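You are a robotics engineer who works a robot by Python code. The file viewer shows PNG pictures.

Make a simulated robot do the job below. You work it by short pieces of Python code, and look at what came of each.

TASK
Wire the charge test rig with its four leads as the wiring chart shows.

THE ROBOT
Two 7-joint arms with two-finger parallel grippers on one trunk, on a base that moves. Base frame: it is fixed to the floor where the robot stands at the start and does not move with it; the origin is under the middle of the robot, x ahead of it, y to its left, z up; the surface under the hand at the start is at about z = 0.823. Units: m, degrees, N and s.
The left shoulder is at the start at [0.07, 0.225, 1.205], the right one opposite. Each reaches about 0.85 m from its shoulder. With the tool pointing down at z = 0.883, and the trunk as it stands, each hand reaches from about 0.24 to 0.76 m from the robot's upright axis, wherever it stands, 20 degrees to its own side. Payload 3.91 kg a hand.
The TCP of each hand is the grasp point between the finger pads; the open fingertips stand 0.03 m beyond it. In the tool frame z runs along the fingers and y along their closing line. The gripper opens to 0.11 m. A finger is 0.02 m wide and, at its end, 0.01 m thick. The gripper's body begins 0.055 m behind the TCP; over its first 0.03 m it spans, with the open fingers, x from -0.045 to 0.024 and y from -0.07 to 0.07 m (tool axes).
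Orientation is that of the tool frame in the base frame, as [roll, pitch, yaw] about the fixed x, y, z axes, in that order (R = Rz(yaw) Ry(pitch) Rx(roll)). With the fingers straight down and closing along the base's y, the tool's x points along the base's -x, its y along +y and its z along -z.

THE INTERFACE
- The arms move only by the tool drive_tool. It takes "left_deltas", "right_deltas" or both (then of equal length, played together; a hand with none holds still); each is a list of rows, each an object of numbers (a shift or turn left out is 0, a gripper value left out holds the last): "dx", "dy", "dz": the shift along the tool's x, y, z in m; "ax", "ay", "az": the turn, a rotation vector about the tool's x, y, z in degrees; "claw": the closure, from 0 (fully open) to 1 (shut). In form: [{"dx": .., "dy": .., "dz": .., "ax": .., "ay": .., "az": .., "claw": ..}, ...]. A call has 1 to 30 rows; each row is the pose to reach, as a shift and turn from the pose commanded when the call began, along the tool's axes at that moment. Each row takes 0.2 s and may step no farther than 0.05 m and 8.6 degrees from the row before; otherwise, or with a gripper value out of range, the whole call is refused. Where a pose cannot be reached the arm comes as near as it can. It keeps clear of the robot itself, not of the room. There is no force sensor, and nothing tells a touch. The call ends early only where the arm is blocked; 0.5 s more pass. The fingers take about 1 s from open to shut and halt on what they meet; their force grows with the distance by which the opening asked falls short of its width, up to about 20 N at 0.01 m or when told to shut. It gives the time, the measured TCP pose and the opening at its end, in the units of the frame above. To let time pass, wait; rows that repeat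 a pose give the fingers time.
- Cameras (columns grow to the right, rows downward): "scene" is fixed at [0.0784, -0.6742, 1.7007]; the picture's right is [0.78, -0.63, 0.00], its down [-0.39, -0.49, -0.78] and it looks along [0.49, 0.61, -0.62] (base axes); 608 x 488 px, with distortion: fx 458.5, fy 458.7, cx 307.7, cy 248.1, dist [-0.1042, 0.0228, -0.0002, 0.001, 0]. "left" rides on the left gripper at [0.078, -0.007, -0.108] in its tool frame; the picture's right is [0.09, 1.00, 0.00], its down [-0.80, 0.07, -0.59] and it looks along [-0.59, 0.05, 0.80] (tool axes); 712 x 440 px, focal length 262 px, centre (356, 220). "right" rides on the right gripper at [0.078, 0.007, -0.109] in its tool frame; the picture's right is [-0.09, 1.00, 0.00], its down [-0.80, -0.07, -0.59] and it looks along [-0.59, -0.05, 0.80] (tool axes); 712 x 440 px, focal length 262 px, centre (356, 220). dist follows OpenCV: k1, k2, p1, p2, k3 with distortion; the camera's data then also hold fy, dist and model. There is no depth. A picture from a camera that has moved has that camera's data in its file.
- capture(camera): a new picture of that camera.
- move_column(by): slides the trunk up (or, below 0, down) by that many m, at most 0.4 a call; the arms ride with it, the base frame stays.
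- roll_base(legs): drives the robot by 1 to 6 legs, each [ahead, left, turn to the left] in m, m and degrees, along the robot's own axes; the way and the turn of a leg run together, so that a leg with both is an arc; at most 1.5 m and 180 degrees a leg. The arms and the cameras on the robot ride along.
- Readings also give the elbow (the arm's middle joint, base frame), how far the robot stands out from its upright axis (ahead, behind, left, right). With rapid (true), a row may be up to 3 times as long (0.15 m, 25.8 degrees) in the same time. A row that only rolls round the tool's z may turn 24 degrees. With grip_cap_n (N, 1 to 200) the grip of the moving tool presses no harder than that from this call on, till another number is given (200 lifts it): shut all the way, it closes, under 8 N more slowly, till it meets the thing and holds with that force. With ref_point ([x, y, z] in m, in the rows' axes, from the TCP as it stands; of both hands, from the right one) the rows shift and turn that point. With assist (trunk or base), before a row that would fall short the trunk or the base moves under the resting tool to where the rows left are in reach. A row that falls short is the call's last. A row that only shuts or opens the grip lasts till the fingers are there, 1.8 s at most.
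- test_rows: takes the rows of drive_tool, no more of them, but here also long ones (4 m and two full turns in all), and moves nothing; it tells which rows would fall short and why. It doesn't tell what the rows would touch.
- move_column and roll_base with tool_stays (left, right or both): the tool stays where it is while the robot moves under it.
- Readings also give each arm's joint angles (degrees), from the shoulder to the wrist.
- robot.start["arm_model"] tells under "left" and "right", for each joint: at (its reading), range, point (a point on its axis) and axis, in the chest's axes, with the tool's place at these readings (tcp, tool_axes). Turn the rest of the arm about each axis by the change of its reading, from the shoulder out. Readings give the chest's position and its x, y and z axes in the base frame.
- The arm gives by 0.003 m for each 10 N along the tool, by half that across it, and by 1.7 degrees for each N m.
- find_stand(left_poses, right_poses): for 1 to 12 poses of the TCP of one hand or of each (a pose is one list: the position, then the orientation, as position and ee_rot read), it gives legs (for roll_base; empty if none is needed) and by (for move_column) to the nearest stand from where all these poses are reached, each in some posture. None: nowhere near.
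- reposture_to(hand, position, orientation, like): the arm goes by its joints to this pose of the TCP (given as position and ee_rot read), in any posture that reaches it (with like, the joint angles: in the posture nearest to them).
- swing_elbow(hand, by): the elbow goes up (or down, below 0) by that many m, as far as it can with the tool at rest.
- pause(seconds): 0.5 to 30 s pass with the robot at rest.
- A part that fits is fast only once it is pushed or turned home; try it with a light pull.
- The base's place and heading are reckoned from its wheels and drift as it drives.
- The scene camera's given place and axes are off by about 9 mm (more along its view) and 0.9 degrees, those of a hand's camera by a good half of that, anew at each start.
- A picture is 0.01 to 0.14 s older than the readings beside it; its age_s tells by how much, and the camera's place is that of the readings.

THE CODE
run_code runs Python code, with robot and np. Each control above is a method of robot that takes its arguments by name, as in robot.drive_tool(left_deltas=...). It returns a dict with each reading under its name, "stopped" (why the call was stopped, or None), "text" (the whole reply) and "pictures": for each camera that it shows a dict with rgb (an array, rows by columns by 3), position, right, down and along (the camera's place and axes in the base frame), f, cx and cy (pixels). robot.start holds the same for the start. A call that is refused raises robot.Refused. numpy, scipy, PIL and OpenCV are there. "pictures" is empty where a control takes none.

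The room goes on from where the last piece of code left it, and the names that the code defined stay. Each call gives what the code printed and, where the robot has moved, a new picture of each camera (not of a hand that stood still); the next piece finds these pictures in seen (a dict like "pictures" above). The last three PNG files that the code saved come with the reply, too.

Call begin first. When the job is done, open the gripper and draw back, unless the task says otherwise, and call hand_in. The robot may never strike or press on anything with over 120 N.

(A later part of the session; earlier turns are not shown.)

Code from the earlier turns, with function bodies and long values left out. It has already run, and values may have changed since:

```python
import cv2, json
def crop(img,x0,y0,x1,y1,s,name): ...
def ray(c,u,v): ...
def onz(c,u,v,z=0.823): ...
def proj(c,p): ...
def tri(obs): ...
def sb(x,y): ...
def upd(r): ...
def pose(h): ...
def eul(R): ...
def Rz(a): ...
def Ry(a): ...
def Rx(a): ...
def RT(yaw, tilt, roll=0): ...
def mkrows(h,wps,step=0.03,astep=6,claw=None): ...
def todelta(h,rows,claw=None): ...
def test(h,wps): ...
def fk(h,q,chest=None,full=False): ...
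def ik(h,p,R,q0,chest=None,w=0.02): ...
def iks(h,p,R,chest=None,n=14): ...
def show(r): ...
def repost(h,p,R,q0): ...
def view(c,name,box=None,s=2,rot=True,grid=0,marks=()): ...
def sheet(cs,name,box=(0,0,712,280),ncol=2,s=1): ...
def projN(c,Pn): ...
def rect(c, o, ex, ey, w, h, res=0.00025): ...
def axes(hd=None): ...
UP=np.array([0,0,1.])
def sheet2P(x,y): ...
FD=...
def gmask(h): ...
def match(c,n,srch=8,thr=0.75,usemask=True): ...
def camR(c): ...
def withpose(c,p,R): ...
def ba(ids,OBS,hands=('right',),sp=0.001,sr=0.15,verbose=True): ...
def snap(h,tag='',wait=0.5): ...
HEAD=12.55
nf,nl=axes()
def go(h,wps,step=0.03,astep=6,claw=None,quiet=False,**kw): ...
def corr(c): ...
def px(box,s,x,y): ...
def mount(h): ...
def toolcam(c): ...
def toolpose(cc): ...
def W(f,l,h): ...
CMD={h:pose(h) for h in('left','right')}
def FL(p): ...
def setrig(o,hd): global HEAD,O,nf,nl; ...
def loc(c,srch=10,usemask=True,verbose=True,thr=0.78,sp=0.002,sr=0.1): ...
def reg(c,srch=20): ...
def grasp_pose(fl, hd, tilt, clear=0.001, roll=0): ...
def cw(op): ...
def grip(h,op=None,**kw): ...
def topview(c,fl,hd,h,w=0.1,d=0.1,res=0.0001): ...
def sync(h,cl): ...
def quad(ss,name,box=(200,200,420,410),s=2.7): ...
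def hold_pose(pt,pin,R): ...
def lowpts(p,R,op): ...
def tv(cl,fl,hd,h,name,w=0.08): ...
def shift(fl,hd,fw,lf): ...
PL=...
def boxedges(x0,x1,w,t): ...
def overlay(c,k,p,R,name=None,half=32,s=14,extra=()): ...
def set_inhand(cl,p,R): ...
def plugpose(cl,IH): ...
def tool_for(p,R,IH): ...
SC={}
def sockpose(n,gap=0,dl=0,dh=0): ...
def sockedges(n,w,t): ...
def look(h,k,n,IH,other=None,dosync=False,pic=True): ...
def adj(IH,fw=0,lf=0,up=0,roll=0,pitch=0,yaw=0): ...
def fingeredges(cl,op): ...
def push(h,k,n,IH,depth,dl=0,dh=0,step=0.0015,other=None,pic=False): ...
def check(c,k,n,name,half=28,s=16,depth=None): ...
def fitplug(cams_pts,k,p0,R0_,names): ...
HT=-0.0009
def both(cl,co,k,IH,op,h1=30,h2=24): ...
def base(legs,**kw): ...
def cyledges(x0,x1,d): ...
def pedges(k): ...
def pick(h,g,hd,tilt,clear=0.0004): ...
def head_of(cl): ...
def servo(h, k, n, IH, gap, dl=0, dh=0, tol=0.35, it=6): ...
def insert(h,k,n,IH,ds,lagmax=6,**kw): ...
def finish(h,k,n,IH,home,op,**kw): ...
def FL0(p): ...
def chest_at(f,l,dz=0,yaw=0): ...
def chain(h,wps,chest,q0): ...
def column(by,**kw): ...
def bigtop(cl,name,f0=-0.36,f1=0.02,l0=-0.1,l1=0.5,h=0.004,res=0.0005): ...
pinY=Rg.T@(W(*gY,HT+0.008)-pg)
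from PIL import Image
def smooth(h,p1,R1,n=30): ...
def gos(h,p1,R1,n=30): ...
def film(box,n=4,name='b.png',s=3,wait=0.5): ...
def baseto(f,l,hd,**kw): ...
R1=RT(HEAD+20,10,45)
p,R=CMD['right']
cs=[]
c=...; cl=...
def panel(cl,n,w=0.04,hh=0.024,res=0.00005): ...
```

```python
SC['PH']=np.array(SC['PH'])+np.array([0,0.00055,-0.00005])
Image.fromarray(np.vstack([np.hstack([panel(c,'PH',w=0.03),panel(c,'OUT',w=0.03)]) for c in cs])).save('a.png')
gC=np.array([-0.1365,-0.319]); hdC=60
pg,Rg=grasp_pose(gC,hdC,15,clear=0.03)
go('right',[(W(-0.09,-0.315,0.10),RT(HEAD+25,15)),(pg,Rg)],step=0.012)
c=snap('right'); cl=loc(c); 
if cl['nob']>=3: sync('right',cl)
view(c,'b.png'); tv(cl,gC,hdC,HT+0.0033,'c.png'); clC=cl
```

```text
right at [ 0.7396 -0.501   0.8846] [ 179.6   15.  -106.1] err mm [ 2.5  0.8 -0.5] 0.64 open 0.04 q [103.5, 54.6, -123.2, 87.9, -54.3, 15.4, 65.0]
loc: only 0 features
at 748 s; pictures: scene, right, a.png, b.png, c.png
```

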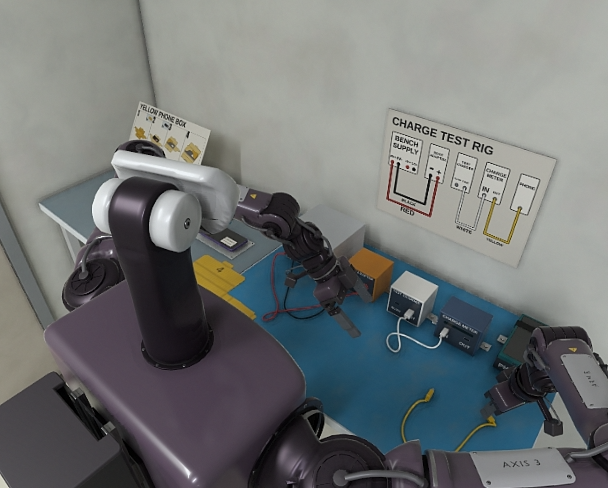

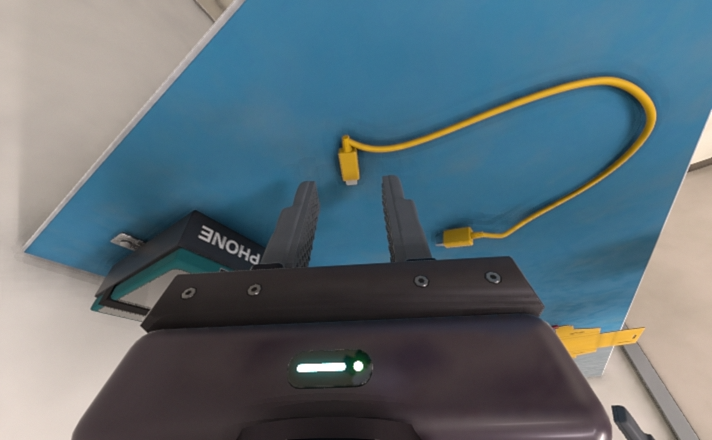

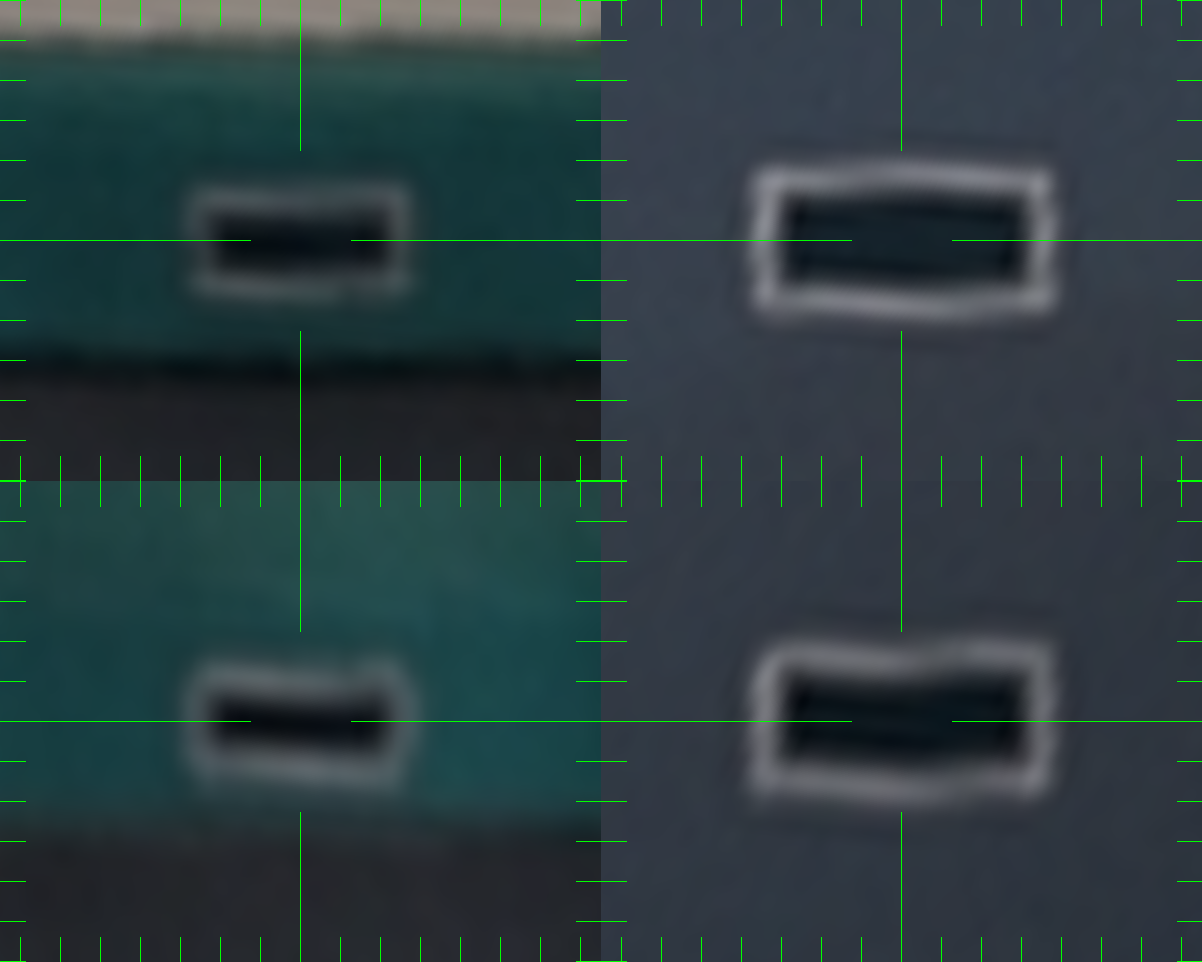

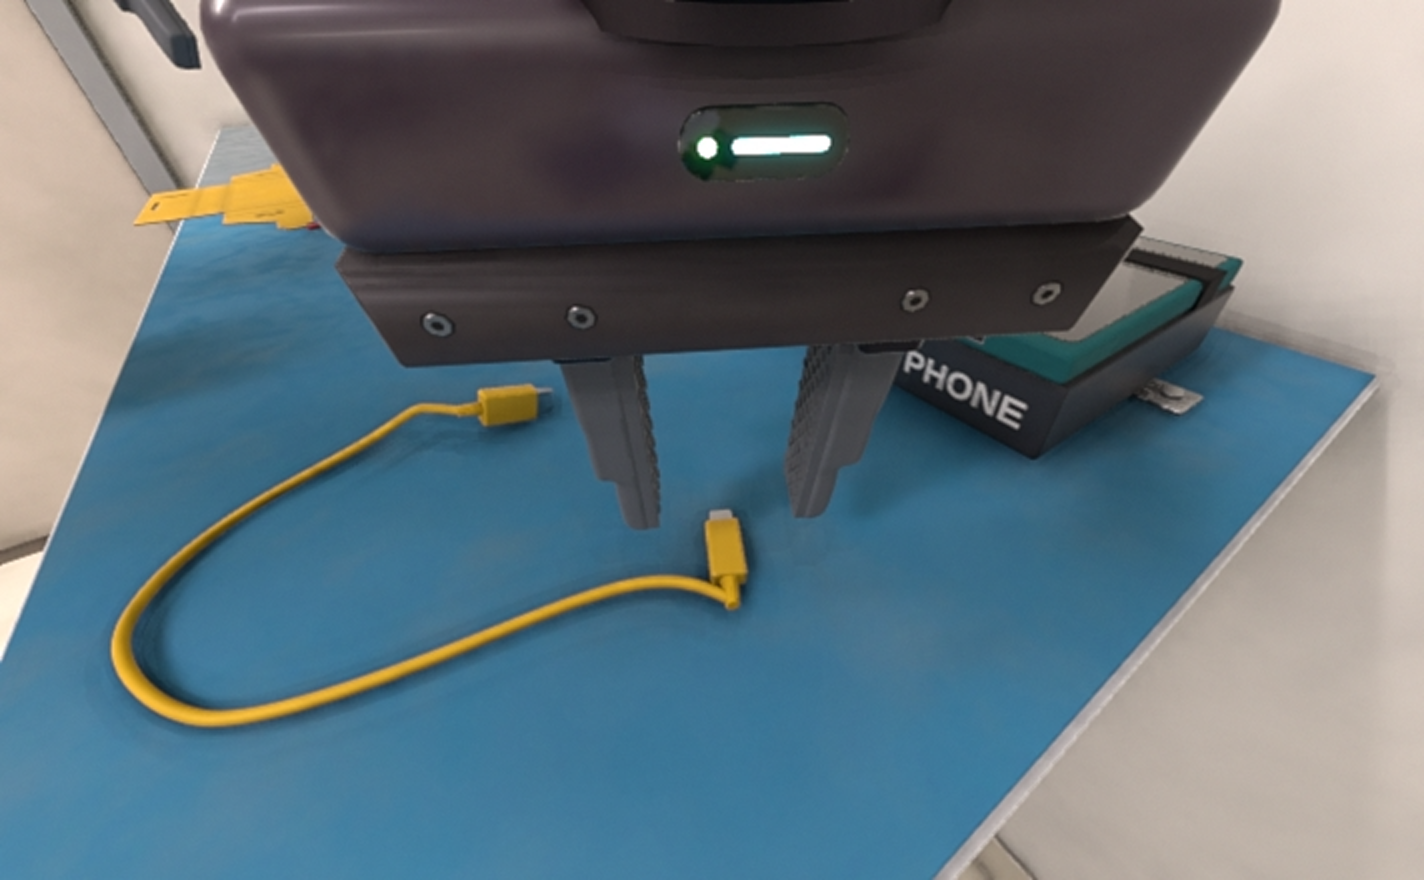

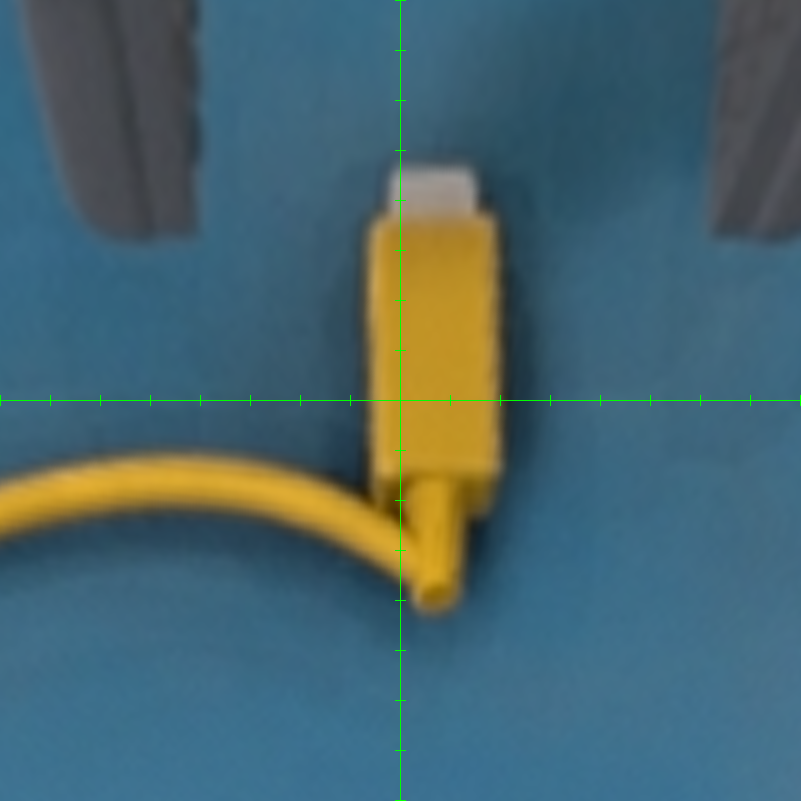

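```python
g=shift(gC,hdC,0.008,-0.0033); hd=60.5
grip('right',0.024)
CMD['right']=toolpose(clC)
pg,Rg=grasp_pose(g,hd,10,clear=HT+0.0008)
go('right',[(pg+UP*0.012,Rg)],step=0.01)
c=snap('right'); cl=corr(c); tv(cl,g,hd,HT+0.0033,'a.png')
go('right',[(pg,Rg)],step=0.005); grip('right')
c=snap('right'); view(c,'b.png',box=(250,100,450,260),s=6)
```

```text
right opening 0.0239 None
right at [ 0.742  -0.4934  0.8656] [-179.9    9.7 -105.7] err mm [-1.3 -0.8 -1.1] 0.43 open 0.0239 q [101.4, 48.6, -123.9, 84.4, -56.2, 13.6, 66.7]
right at [ 0.7425 -0.4927  0.8535] [-179.9    9.9 -105.8] err mm [-0.8 -0.1 -1.2] 0.24 open 0.0239 q [99.7, 48.4, -123.8, 83.6, -54.9, 13.2, 66.5]
right opening 0.0114 None
at 753 s; pictures: scene, right, a.png, b.png
```

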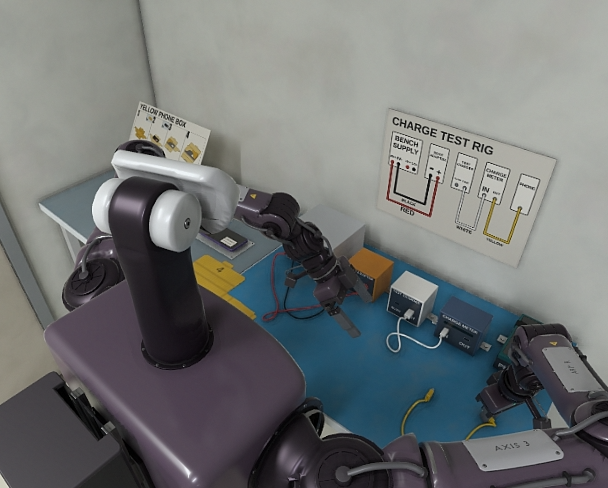

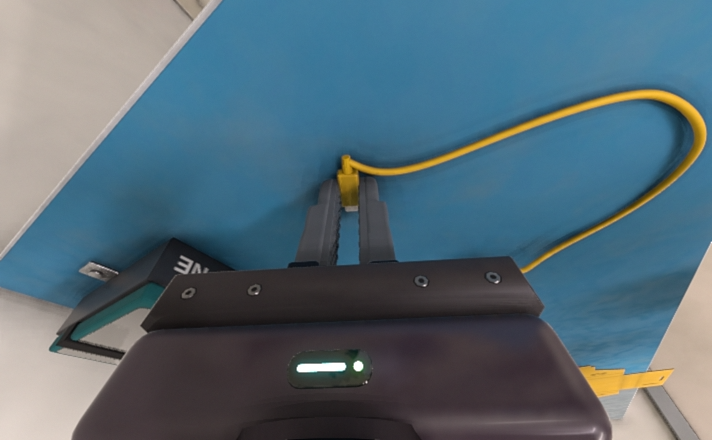

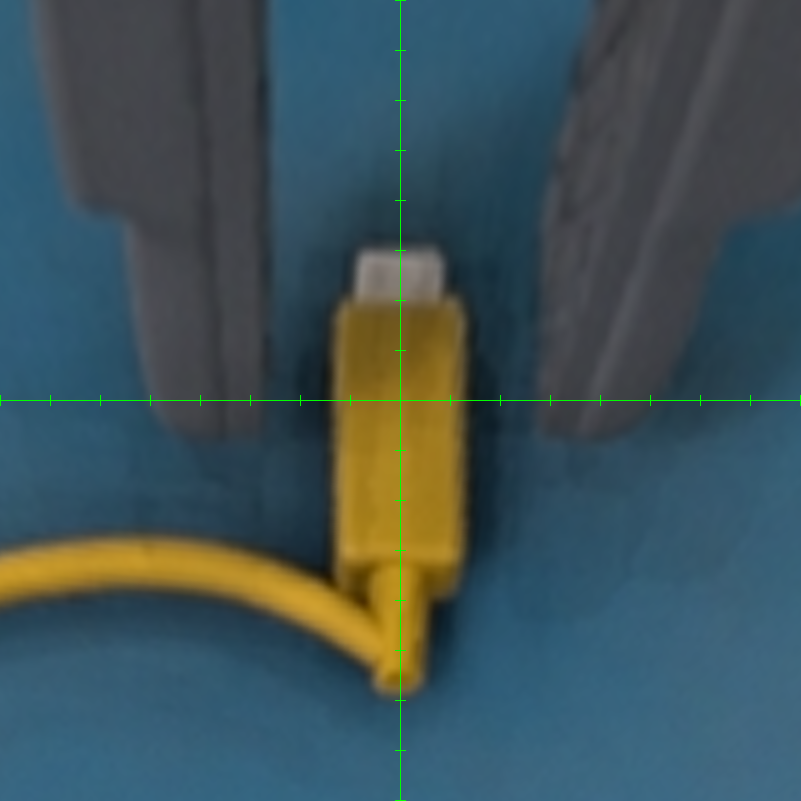

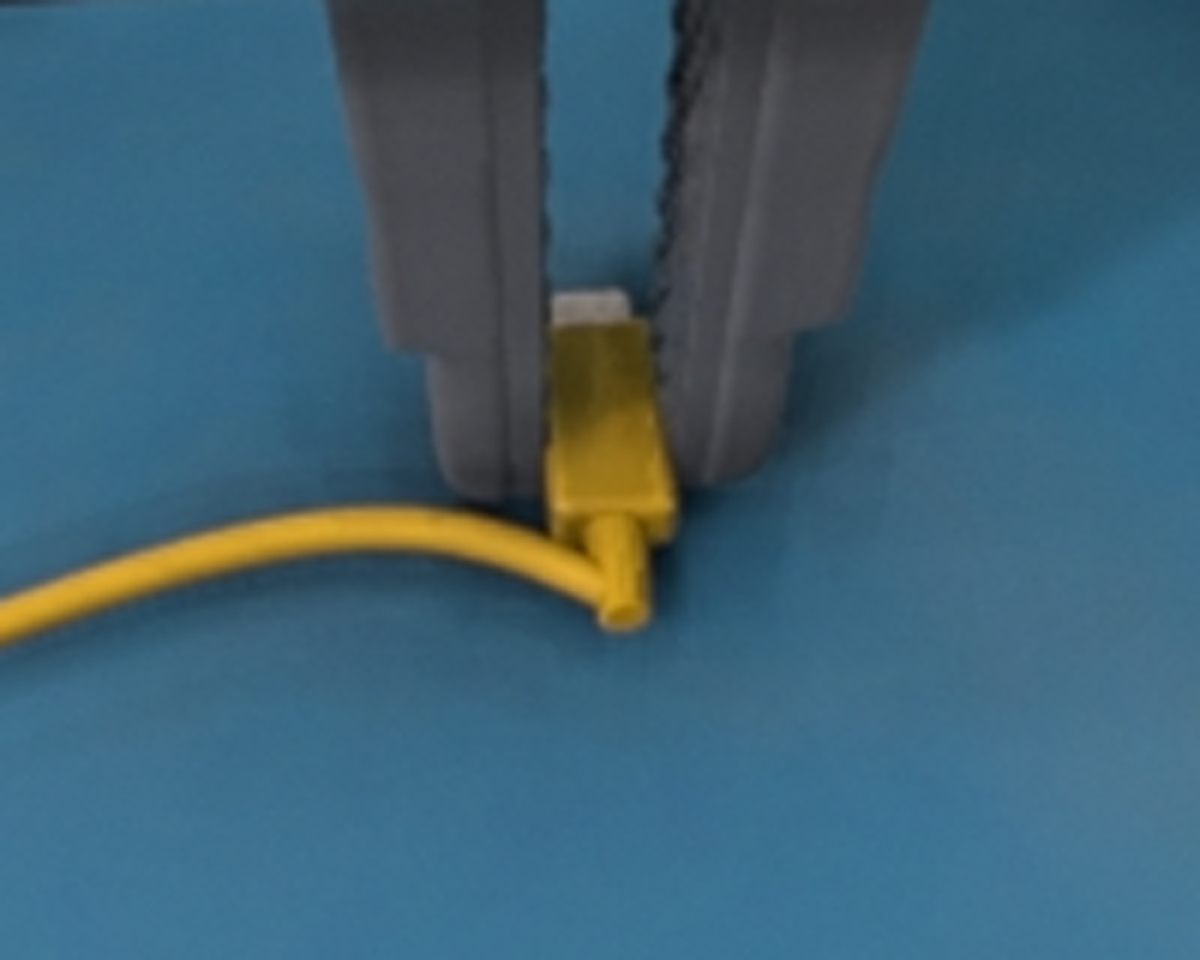

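```python
g2=np.array([-0.075,-0.308])
p2,R2=grasp_pose(g2,0,10,clear=HT+0.0008)
go('right',[(pg+UP*0.01,Rg),(p2+UP*0.01,R2)],step=0.008,astep=4)
c=snap('right'); cl=loc(c); sync('right',cl); view(c,'a.png')
go('right',[(p2,R2)],step=0.004)
grip('right',0.022)
c=snap('right'); cl=loc(c); view(c,'b.png'); tv(cl,g2,0,HT+0.0033,'c.png')
```

```text
right at [ 0.7906 -0.471   0.8648] [-179.9    9.7 -166.3] err mm [-0.9 -0.5  0.1] 0.37 open 0.0113 q [94.6, 40.4, -115.2, 74.6, -61.3, 3.2, 125.7]
loc: only 1 features
sync: cam-tool minus cmd (f,l,h) [-2.11  0.41 -0.56] rot [-0.2   0.17  0.3 ] | minus reading [-1.5  0.4 -1.1]
right at [ 0.7916 -0.4718  0.856 ] [ 179.7   10.1 -166.8] err mm [ 0.1 -1.3  1.3] 0.39 open 0.0113 q [93.4, 40.2, -115.1, 73.6, -60.0, 3.0, 125.6]
right opening 0.0226 None
loc: only 1 features
at 761 s; pictures: scene, right, a.png, b.png, c.png
```

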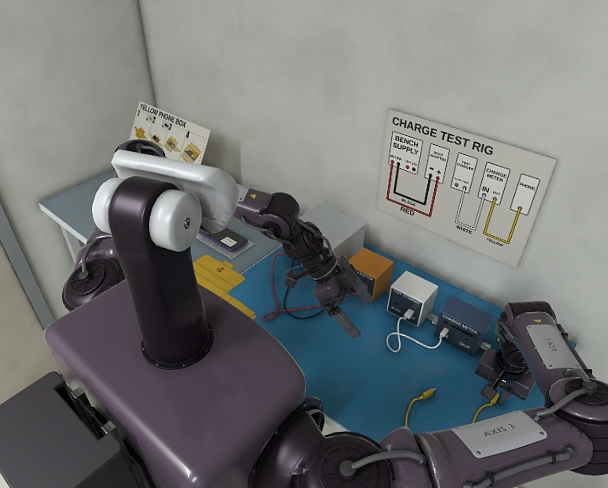

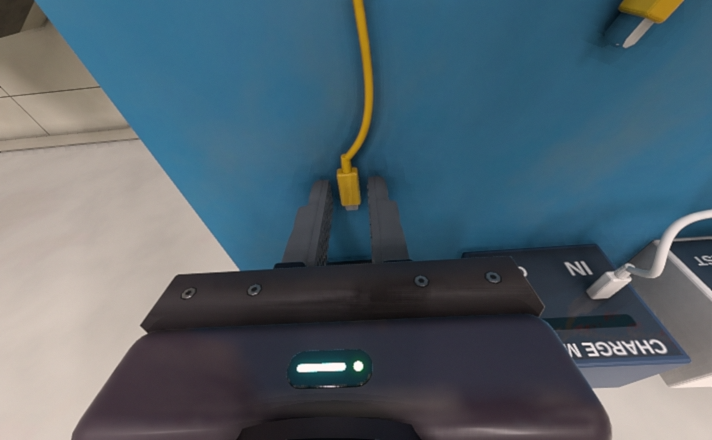

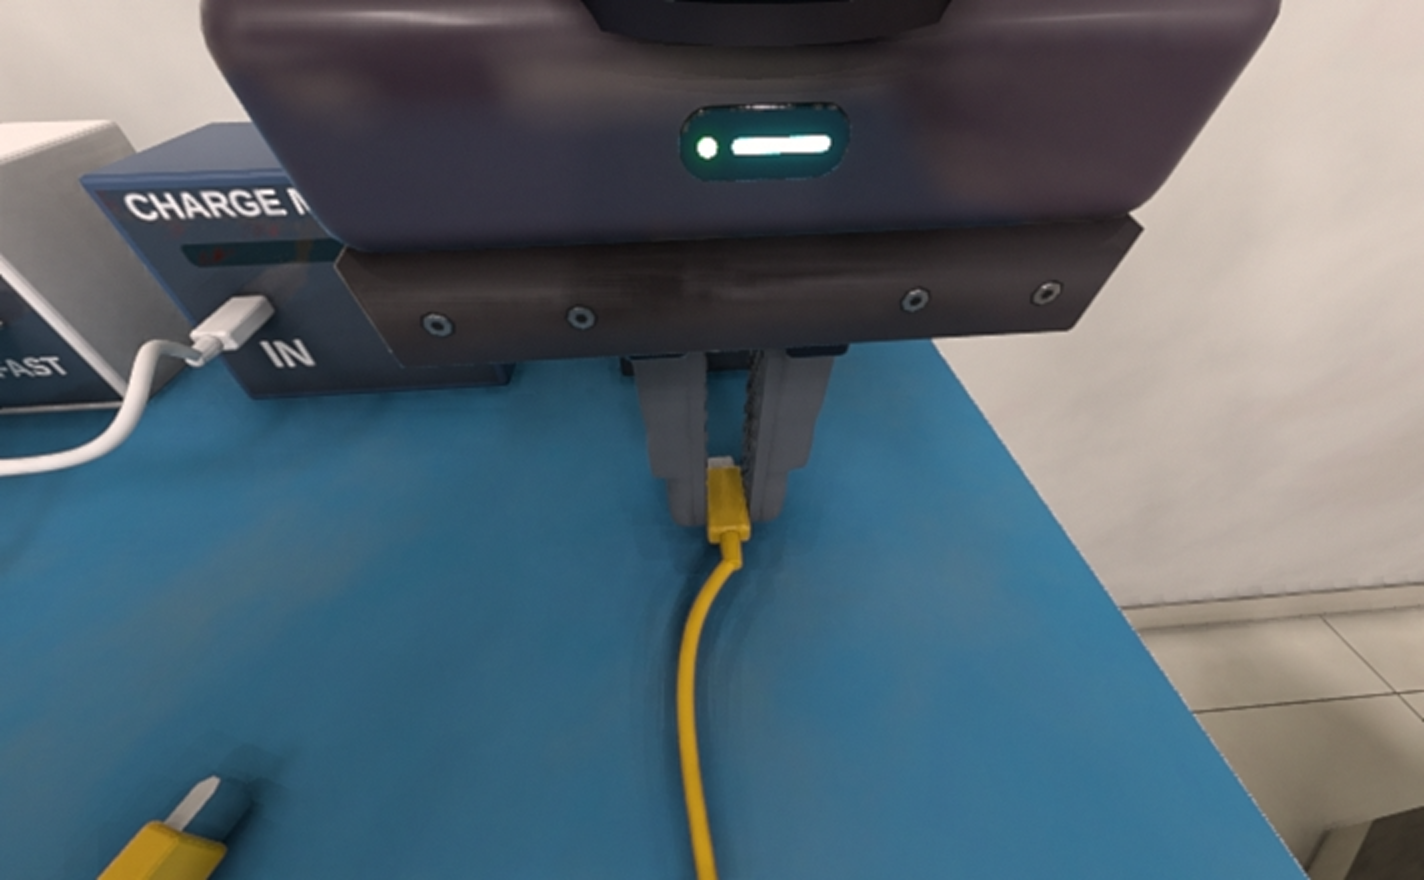

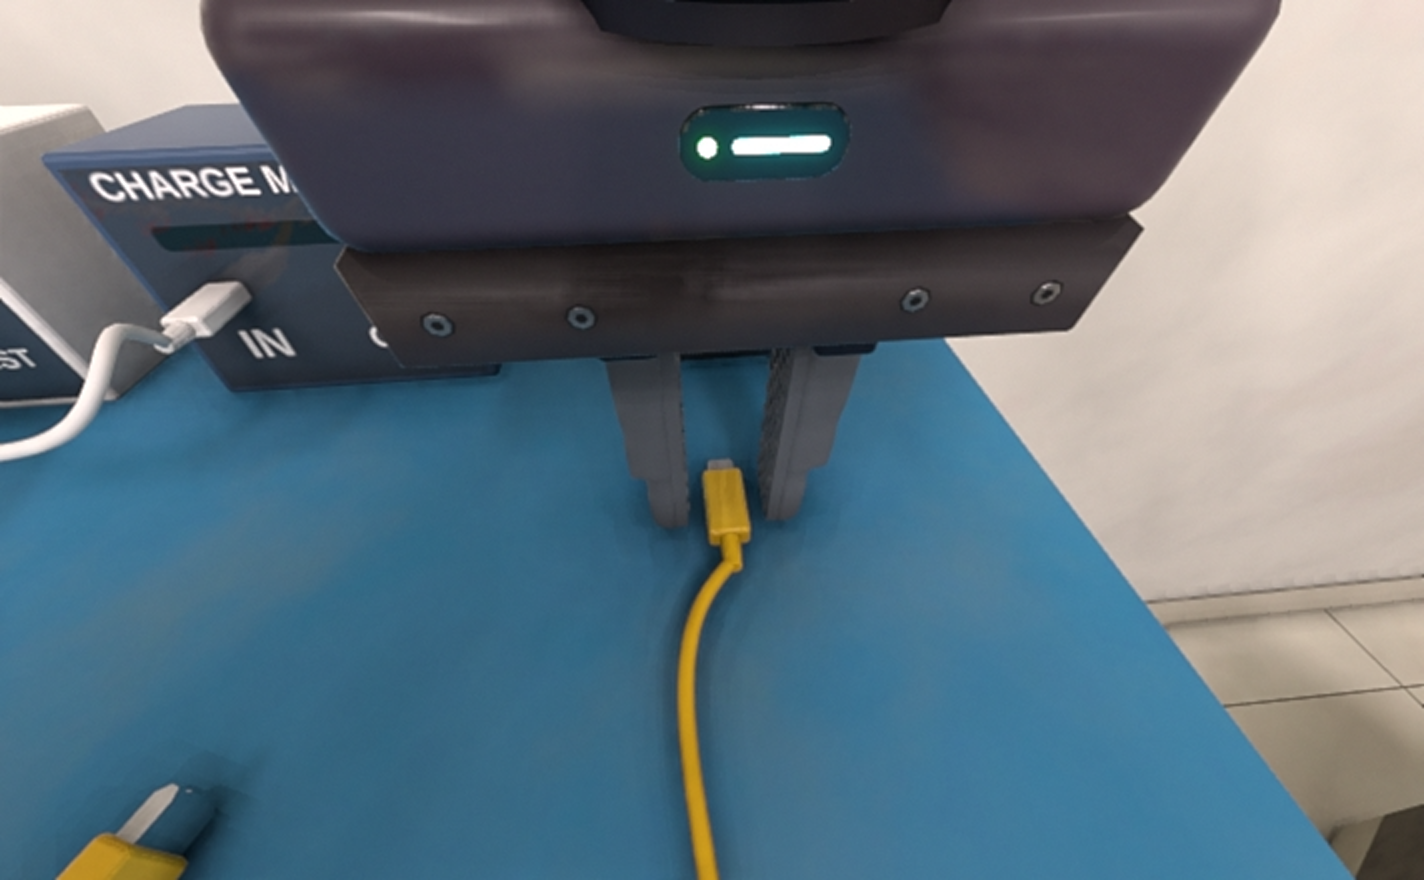

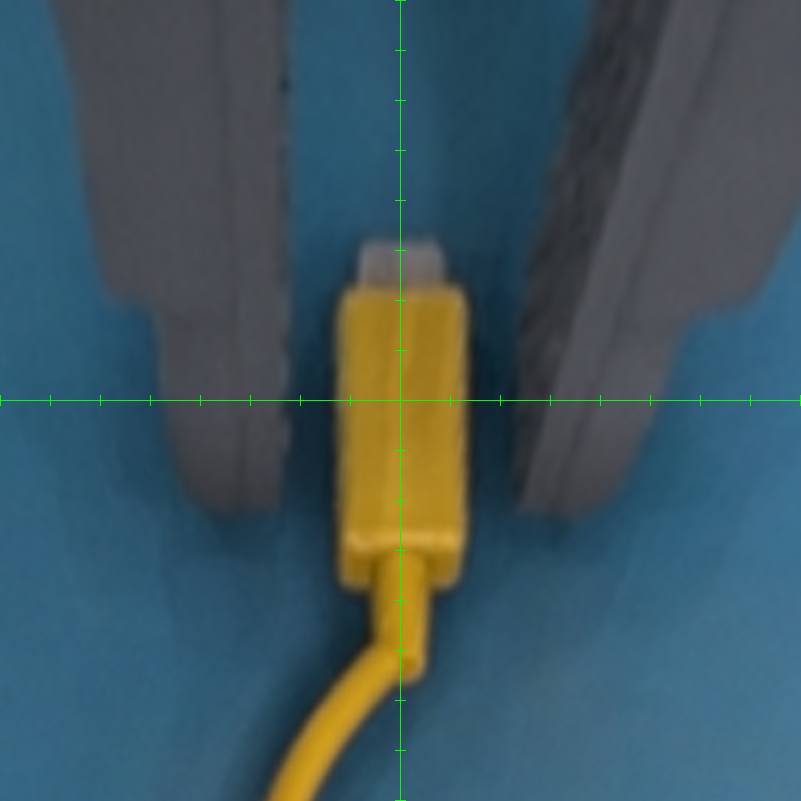

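```python
CMD['right']=toolpose(cl)
tipC=W(g2[0]+0.0158,g2[1]-0.0002,HT+0.00325)
g3=np.array([g2[0]+0.0158-0.0226,g2[1]-0.0002])
pg,Rg=grasp_pose(g3,0,10,clear=HT+0.0004)
go('right',[(pg+UP*0.002,Rg),(pg,Rg)],step=0.004); grip('right')
c=snap('right'); clg=loc(c); IH=set_inhand(clg,tipC,Rz(HEAD)); print(IH[0], FL(toolpose(clg)[0]),FL(pg))
p,R=plugpose(clg,IH); overlay(clg,'C',p,R,'a.png',half=30,s=16); tv(clg,g2,0,HT+0.0033,'b.png')
```

```text
right at [ 0.785  -0.4733  0.8536] [-179.8   10.5 -166.7] err mm [ 0.1 -1.  -0.7] 0.58 open 0.0226 q [93.5, 41.4, -114.9, 76.0, -60.1, 1.5, 126.4]
right opening 0.0115 None
loc: only 1 features
[-0.0226  0.0005  0.0327] [-0.0873 -0.3088  0.0304] [-0.087  -0.3082  0.0308]
at 764 s; pictures: scene, right, a.png, b.png
```

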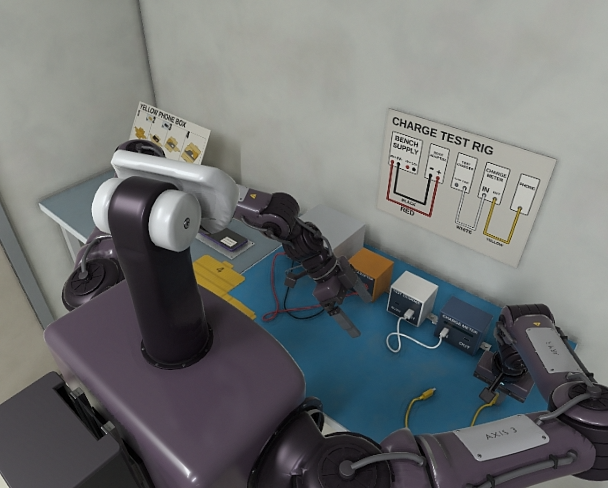

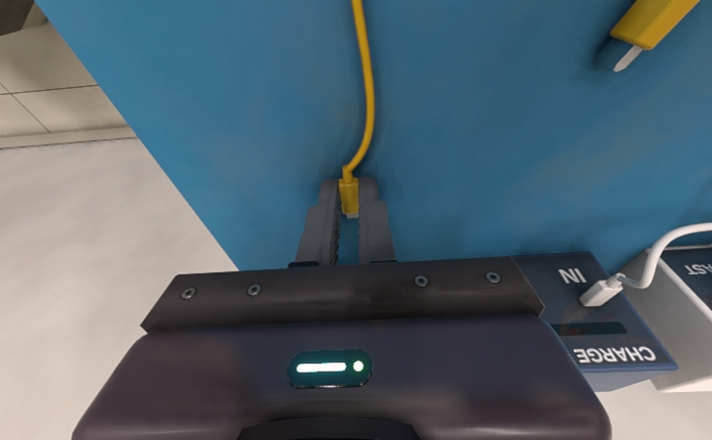

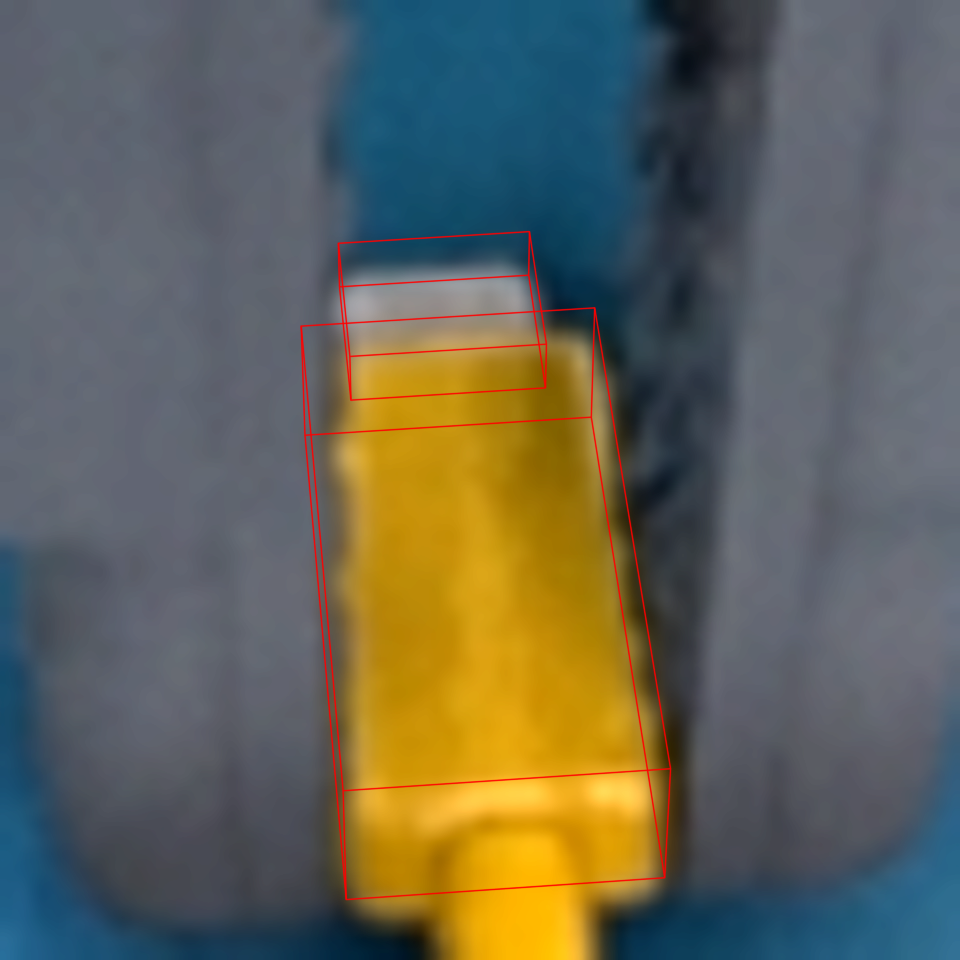

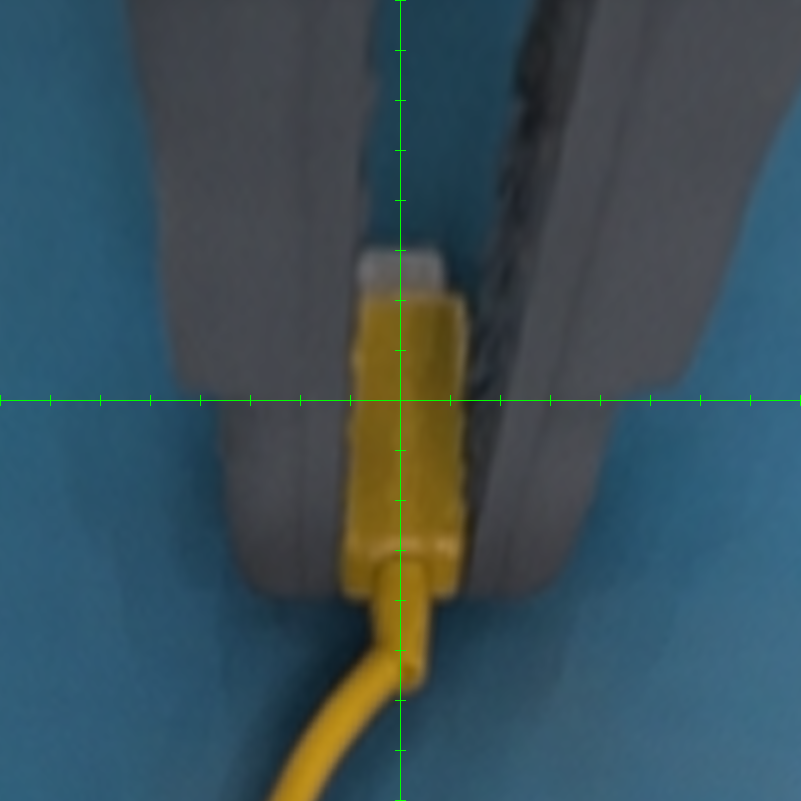

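```python
IH=adj(IH,fw=-1.3,up=-0.2)
CMD['right']=toolpose(clg)
p,R=CMD['right']
go('right',[(p+UP*0.03,R),tool_for(*sockpose('PH',0.012),IH)],step=0.008)
wps=[(W(-0.13,-0.10,0.17),RT(HEAD-80,45)),(W(-0.085,-0.185,0.11),RT(HEAD-86,45))]
r=test('left',wps)
if 'every row' in r['text']:
    go('left',wps,step=0.012)
    cl,co=look('right','C','PH',IH,other='left'); both(cl,co,'C',IH,0.0115)
```

```text
right at [ 0.8323 -0.462   0.8951] [-179.9   10.3 -166.2] err mm [-0.2  1.1 -0. ] 0.11 open 0.0115 q [95.4, 33.9, -113.2, 61.7, -64.8, 8.1, 120.2]
every row is in reach
left at [ 0.7573 -0.3525  0.9308] [-179.8   44.9  107.2] err mm [-0.8 -0.5 -2.7] 0.47 open 0.1 q [91.2, 2.1, -114.5, 58.7, -23.8, 28.7, 79.8]
loc: n 3 / 3 shift(f,l,h) [-0.45  1.92 -1.06] rot [ 0.03 -0.01 -0.11] med res 0.14
tip rel socket (f,l,h) mm [-13.19   1.26  -0.93] rot [ 0.13  0.07 -0.09] | tool-cmd [-1.15  1.24 -0.9 ] n 3
loc: n 5 / 5 shift(f,l,h) [-1.88  0.92 -0.15] rot [0.11 0.04 0.02] med res 0.05
at 772 s; pictures: scene, right, left, a.png, b.png
```

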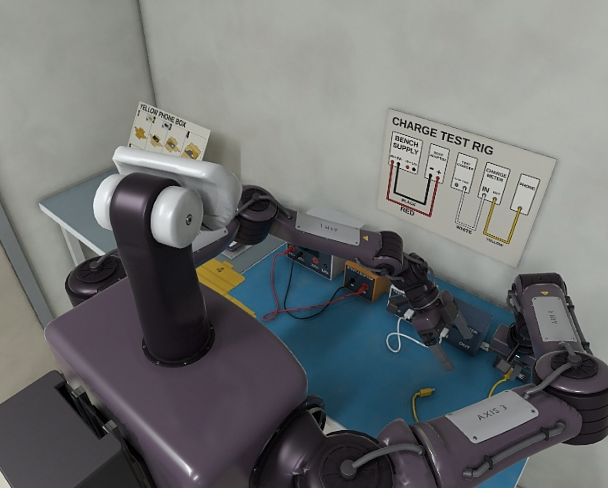

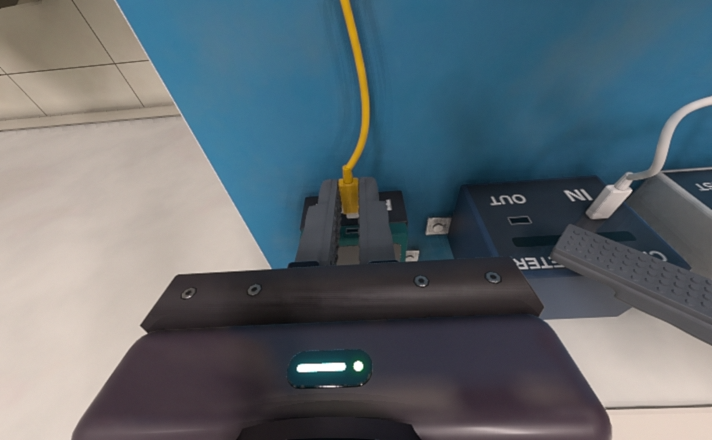

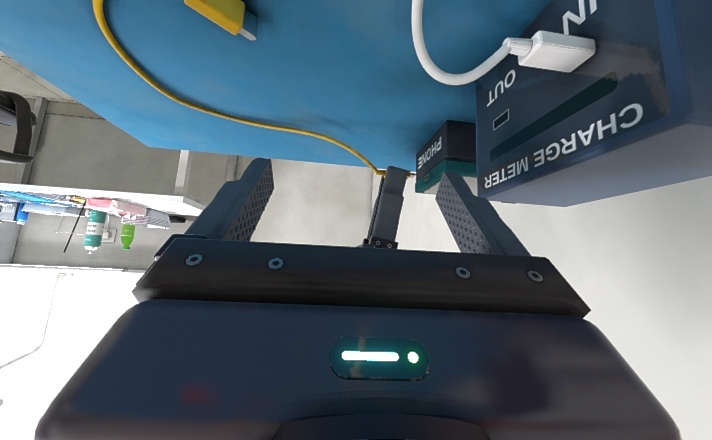

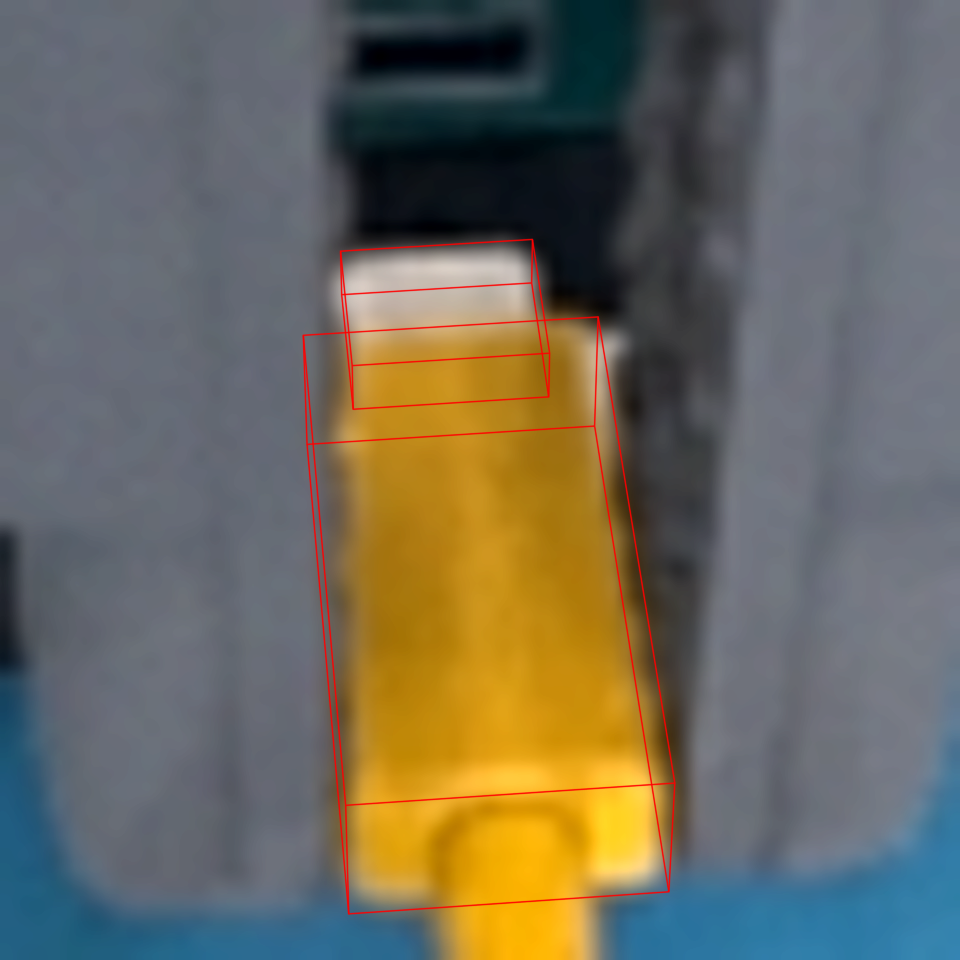

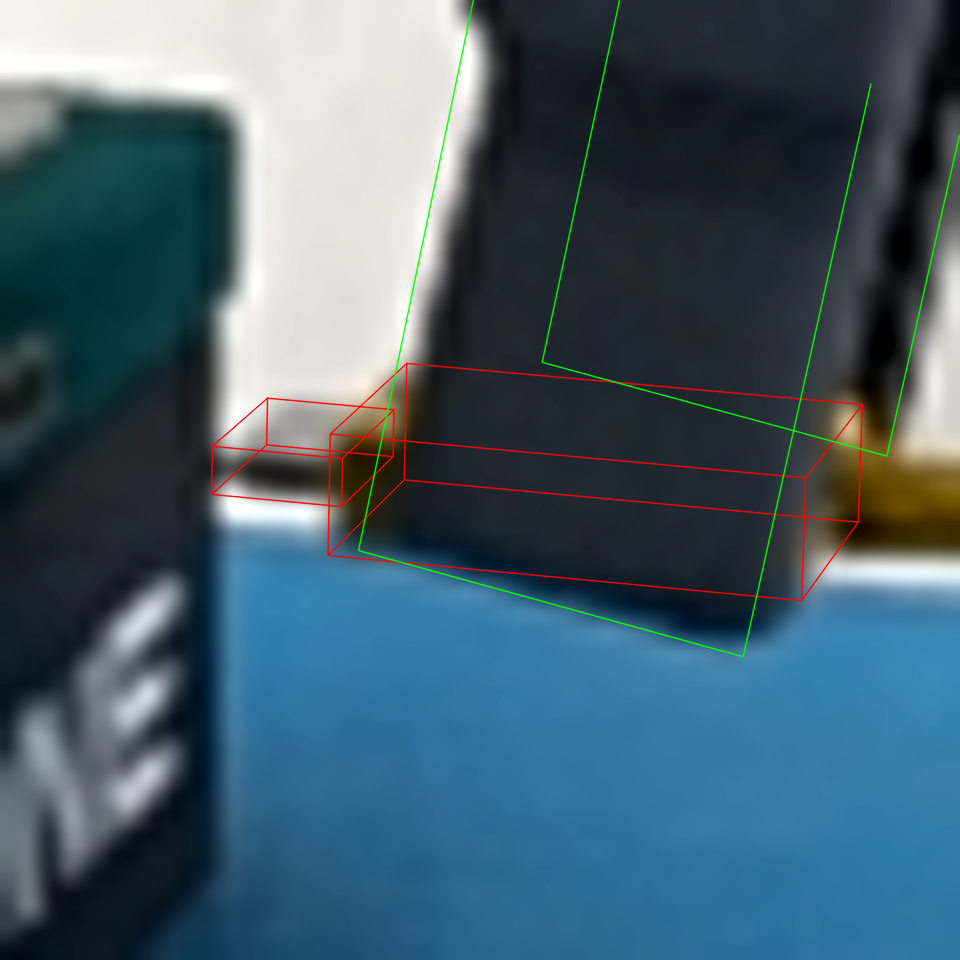

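```python
go('left',[(W(-0.085,-0.18,0.135),RT(HEAD-86,40))],step=0.012,quiet=True)
cl=servo('right','C','PH',IH,0.003)
cl,co=look('right','C','PH',IH,other='left')
```

```text
tip rel socket (f,l,h) mm [-13.44   1.14  -0.62] rot [ 0.1   0.09 -0.11] | tool-cmd [-1.4   1.15 -0.58] n 5
tip rel socket (f,l,h) mm [-2.1   0.56 -0.15] rot [ 0.07  0.12 -0.13] | tool-cmd [ 0.96  0.58 -0.1 ] n 5
tip rel socket (f,l,h) mm [-3.11  0.   -0.39] rot [ 0.07  0.11 -0.14] | tool-cmd [-0.05  0.03 -0.34] n 5
tip rel socket (f,l,h) mm [-3.21  0.01 -0.38] rot [ 0.06  0.11 -0.14] | tool-cmd [-0.16  0.05 -0.32] n 5
tip rel socket (f,l,h) mm [-3.61 -0.08  0.32] rot [ 0.09  0.06 -0.18] | tool-cmd [-0.58 -0.04  0.34] n 5
loc: n 5 / 5 shift(f,l,h) [-0.71  3.22 -0.54] rot [ 0.03  0.05 -0.11] med res 0.08
tip rel socket (f,l,h) mm [-3.59  0.04  0.3 ] rot [ 0.08  0.06 -0.16] | tool-cmd [-0.27  0.1   0.16] n 5
loc: n 5 / 5 shift(f,l,h) [-1.35  0.92 -0.34] rot [0.08 0.06 0.  ] med res 0.04
at 779 s; pictures: scene, right, left, a.png, b.png
```

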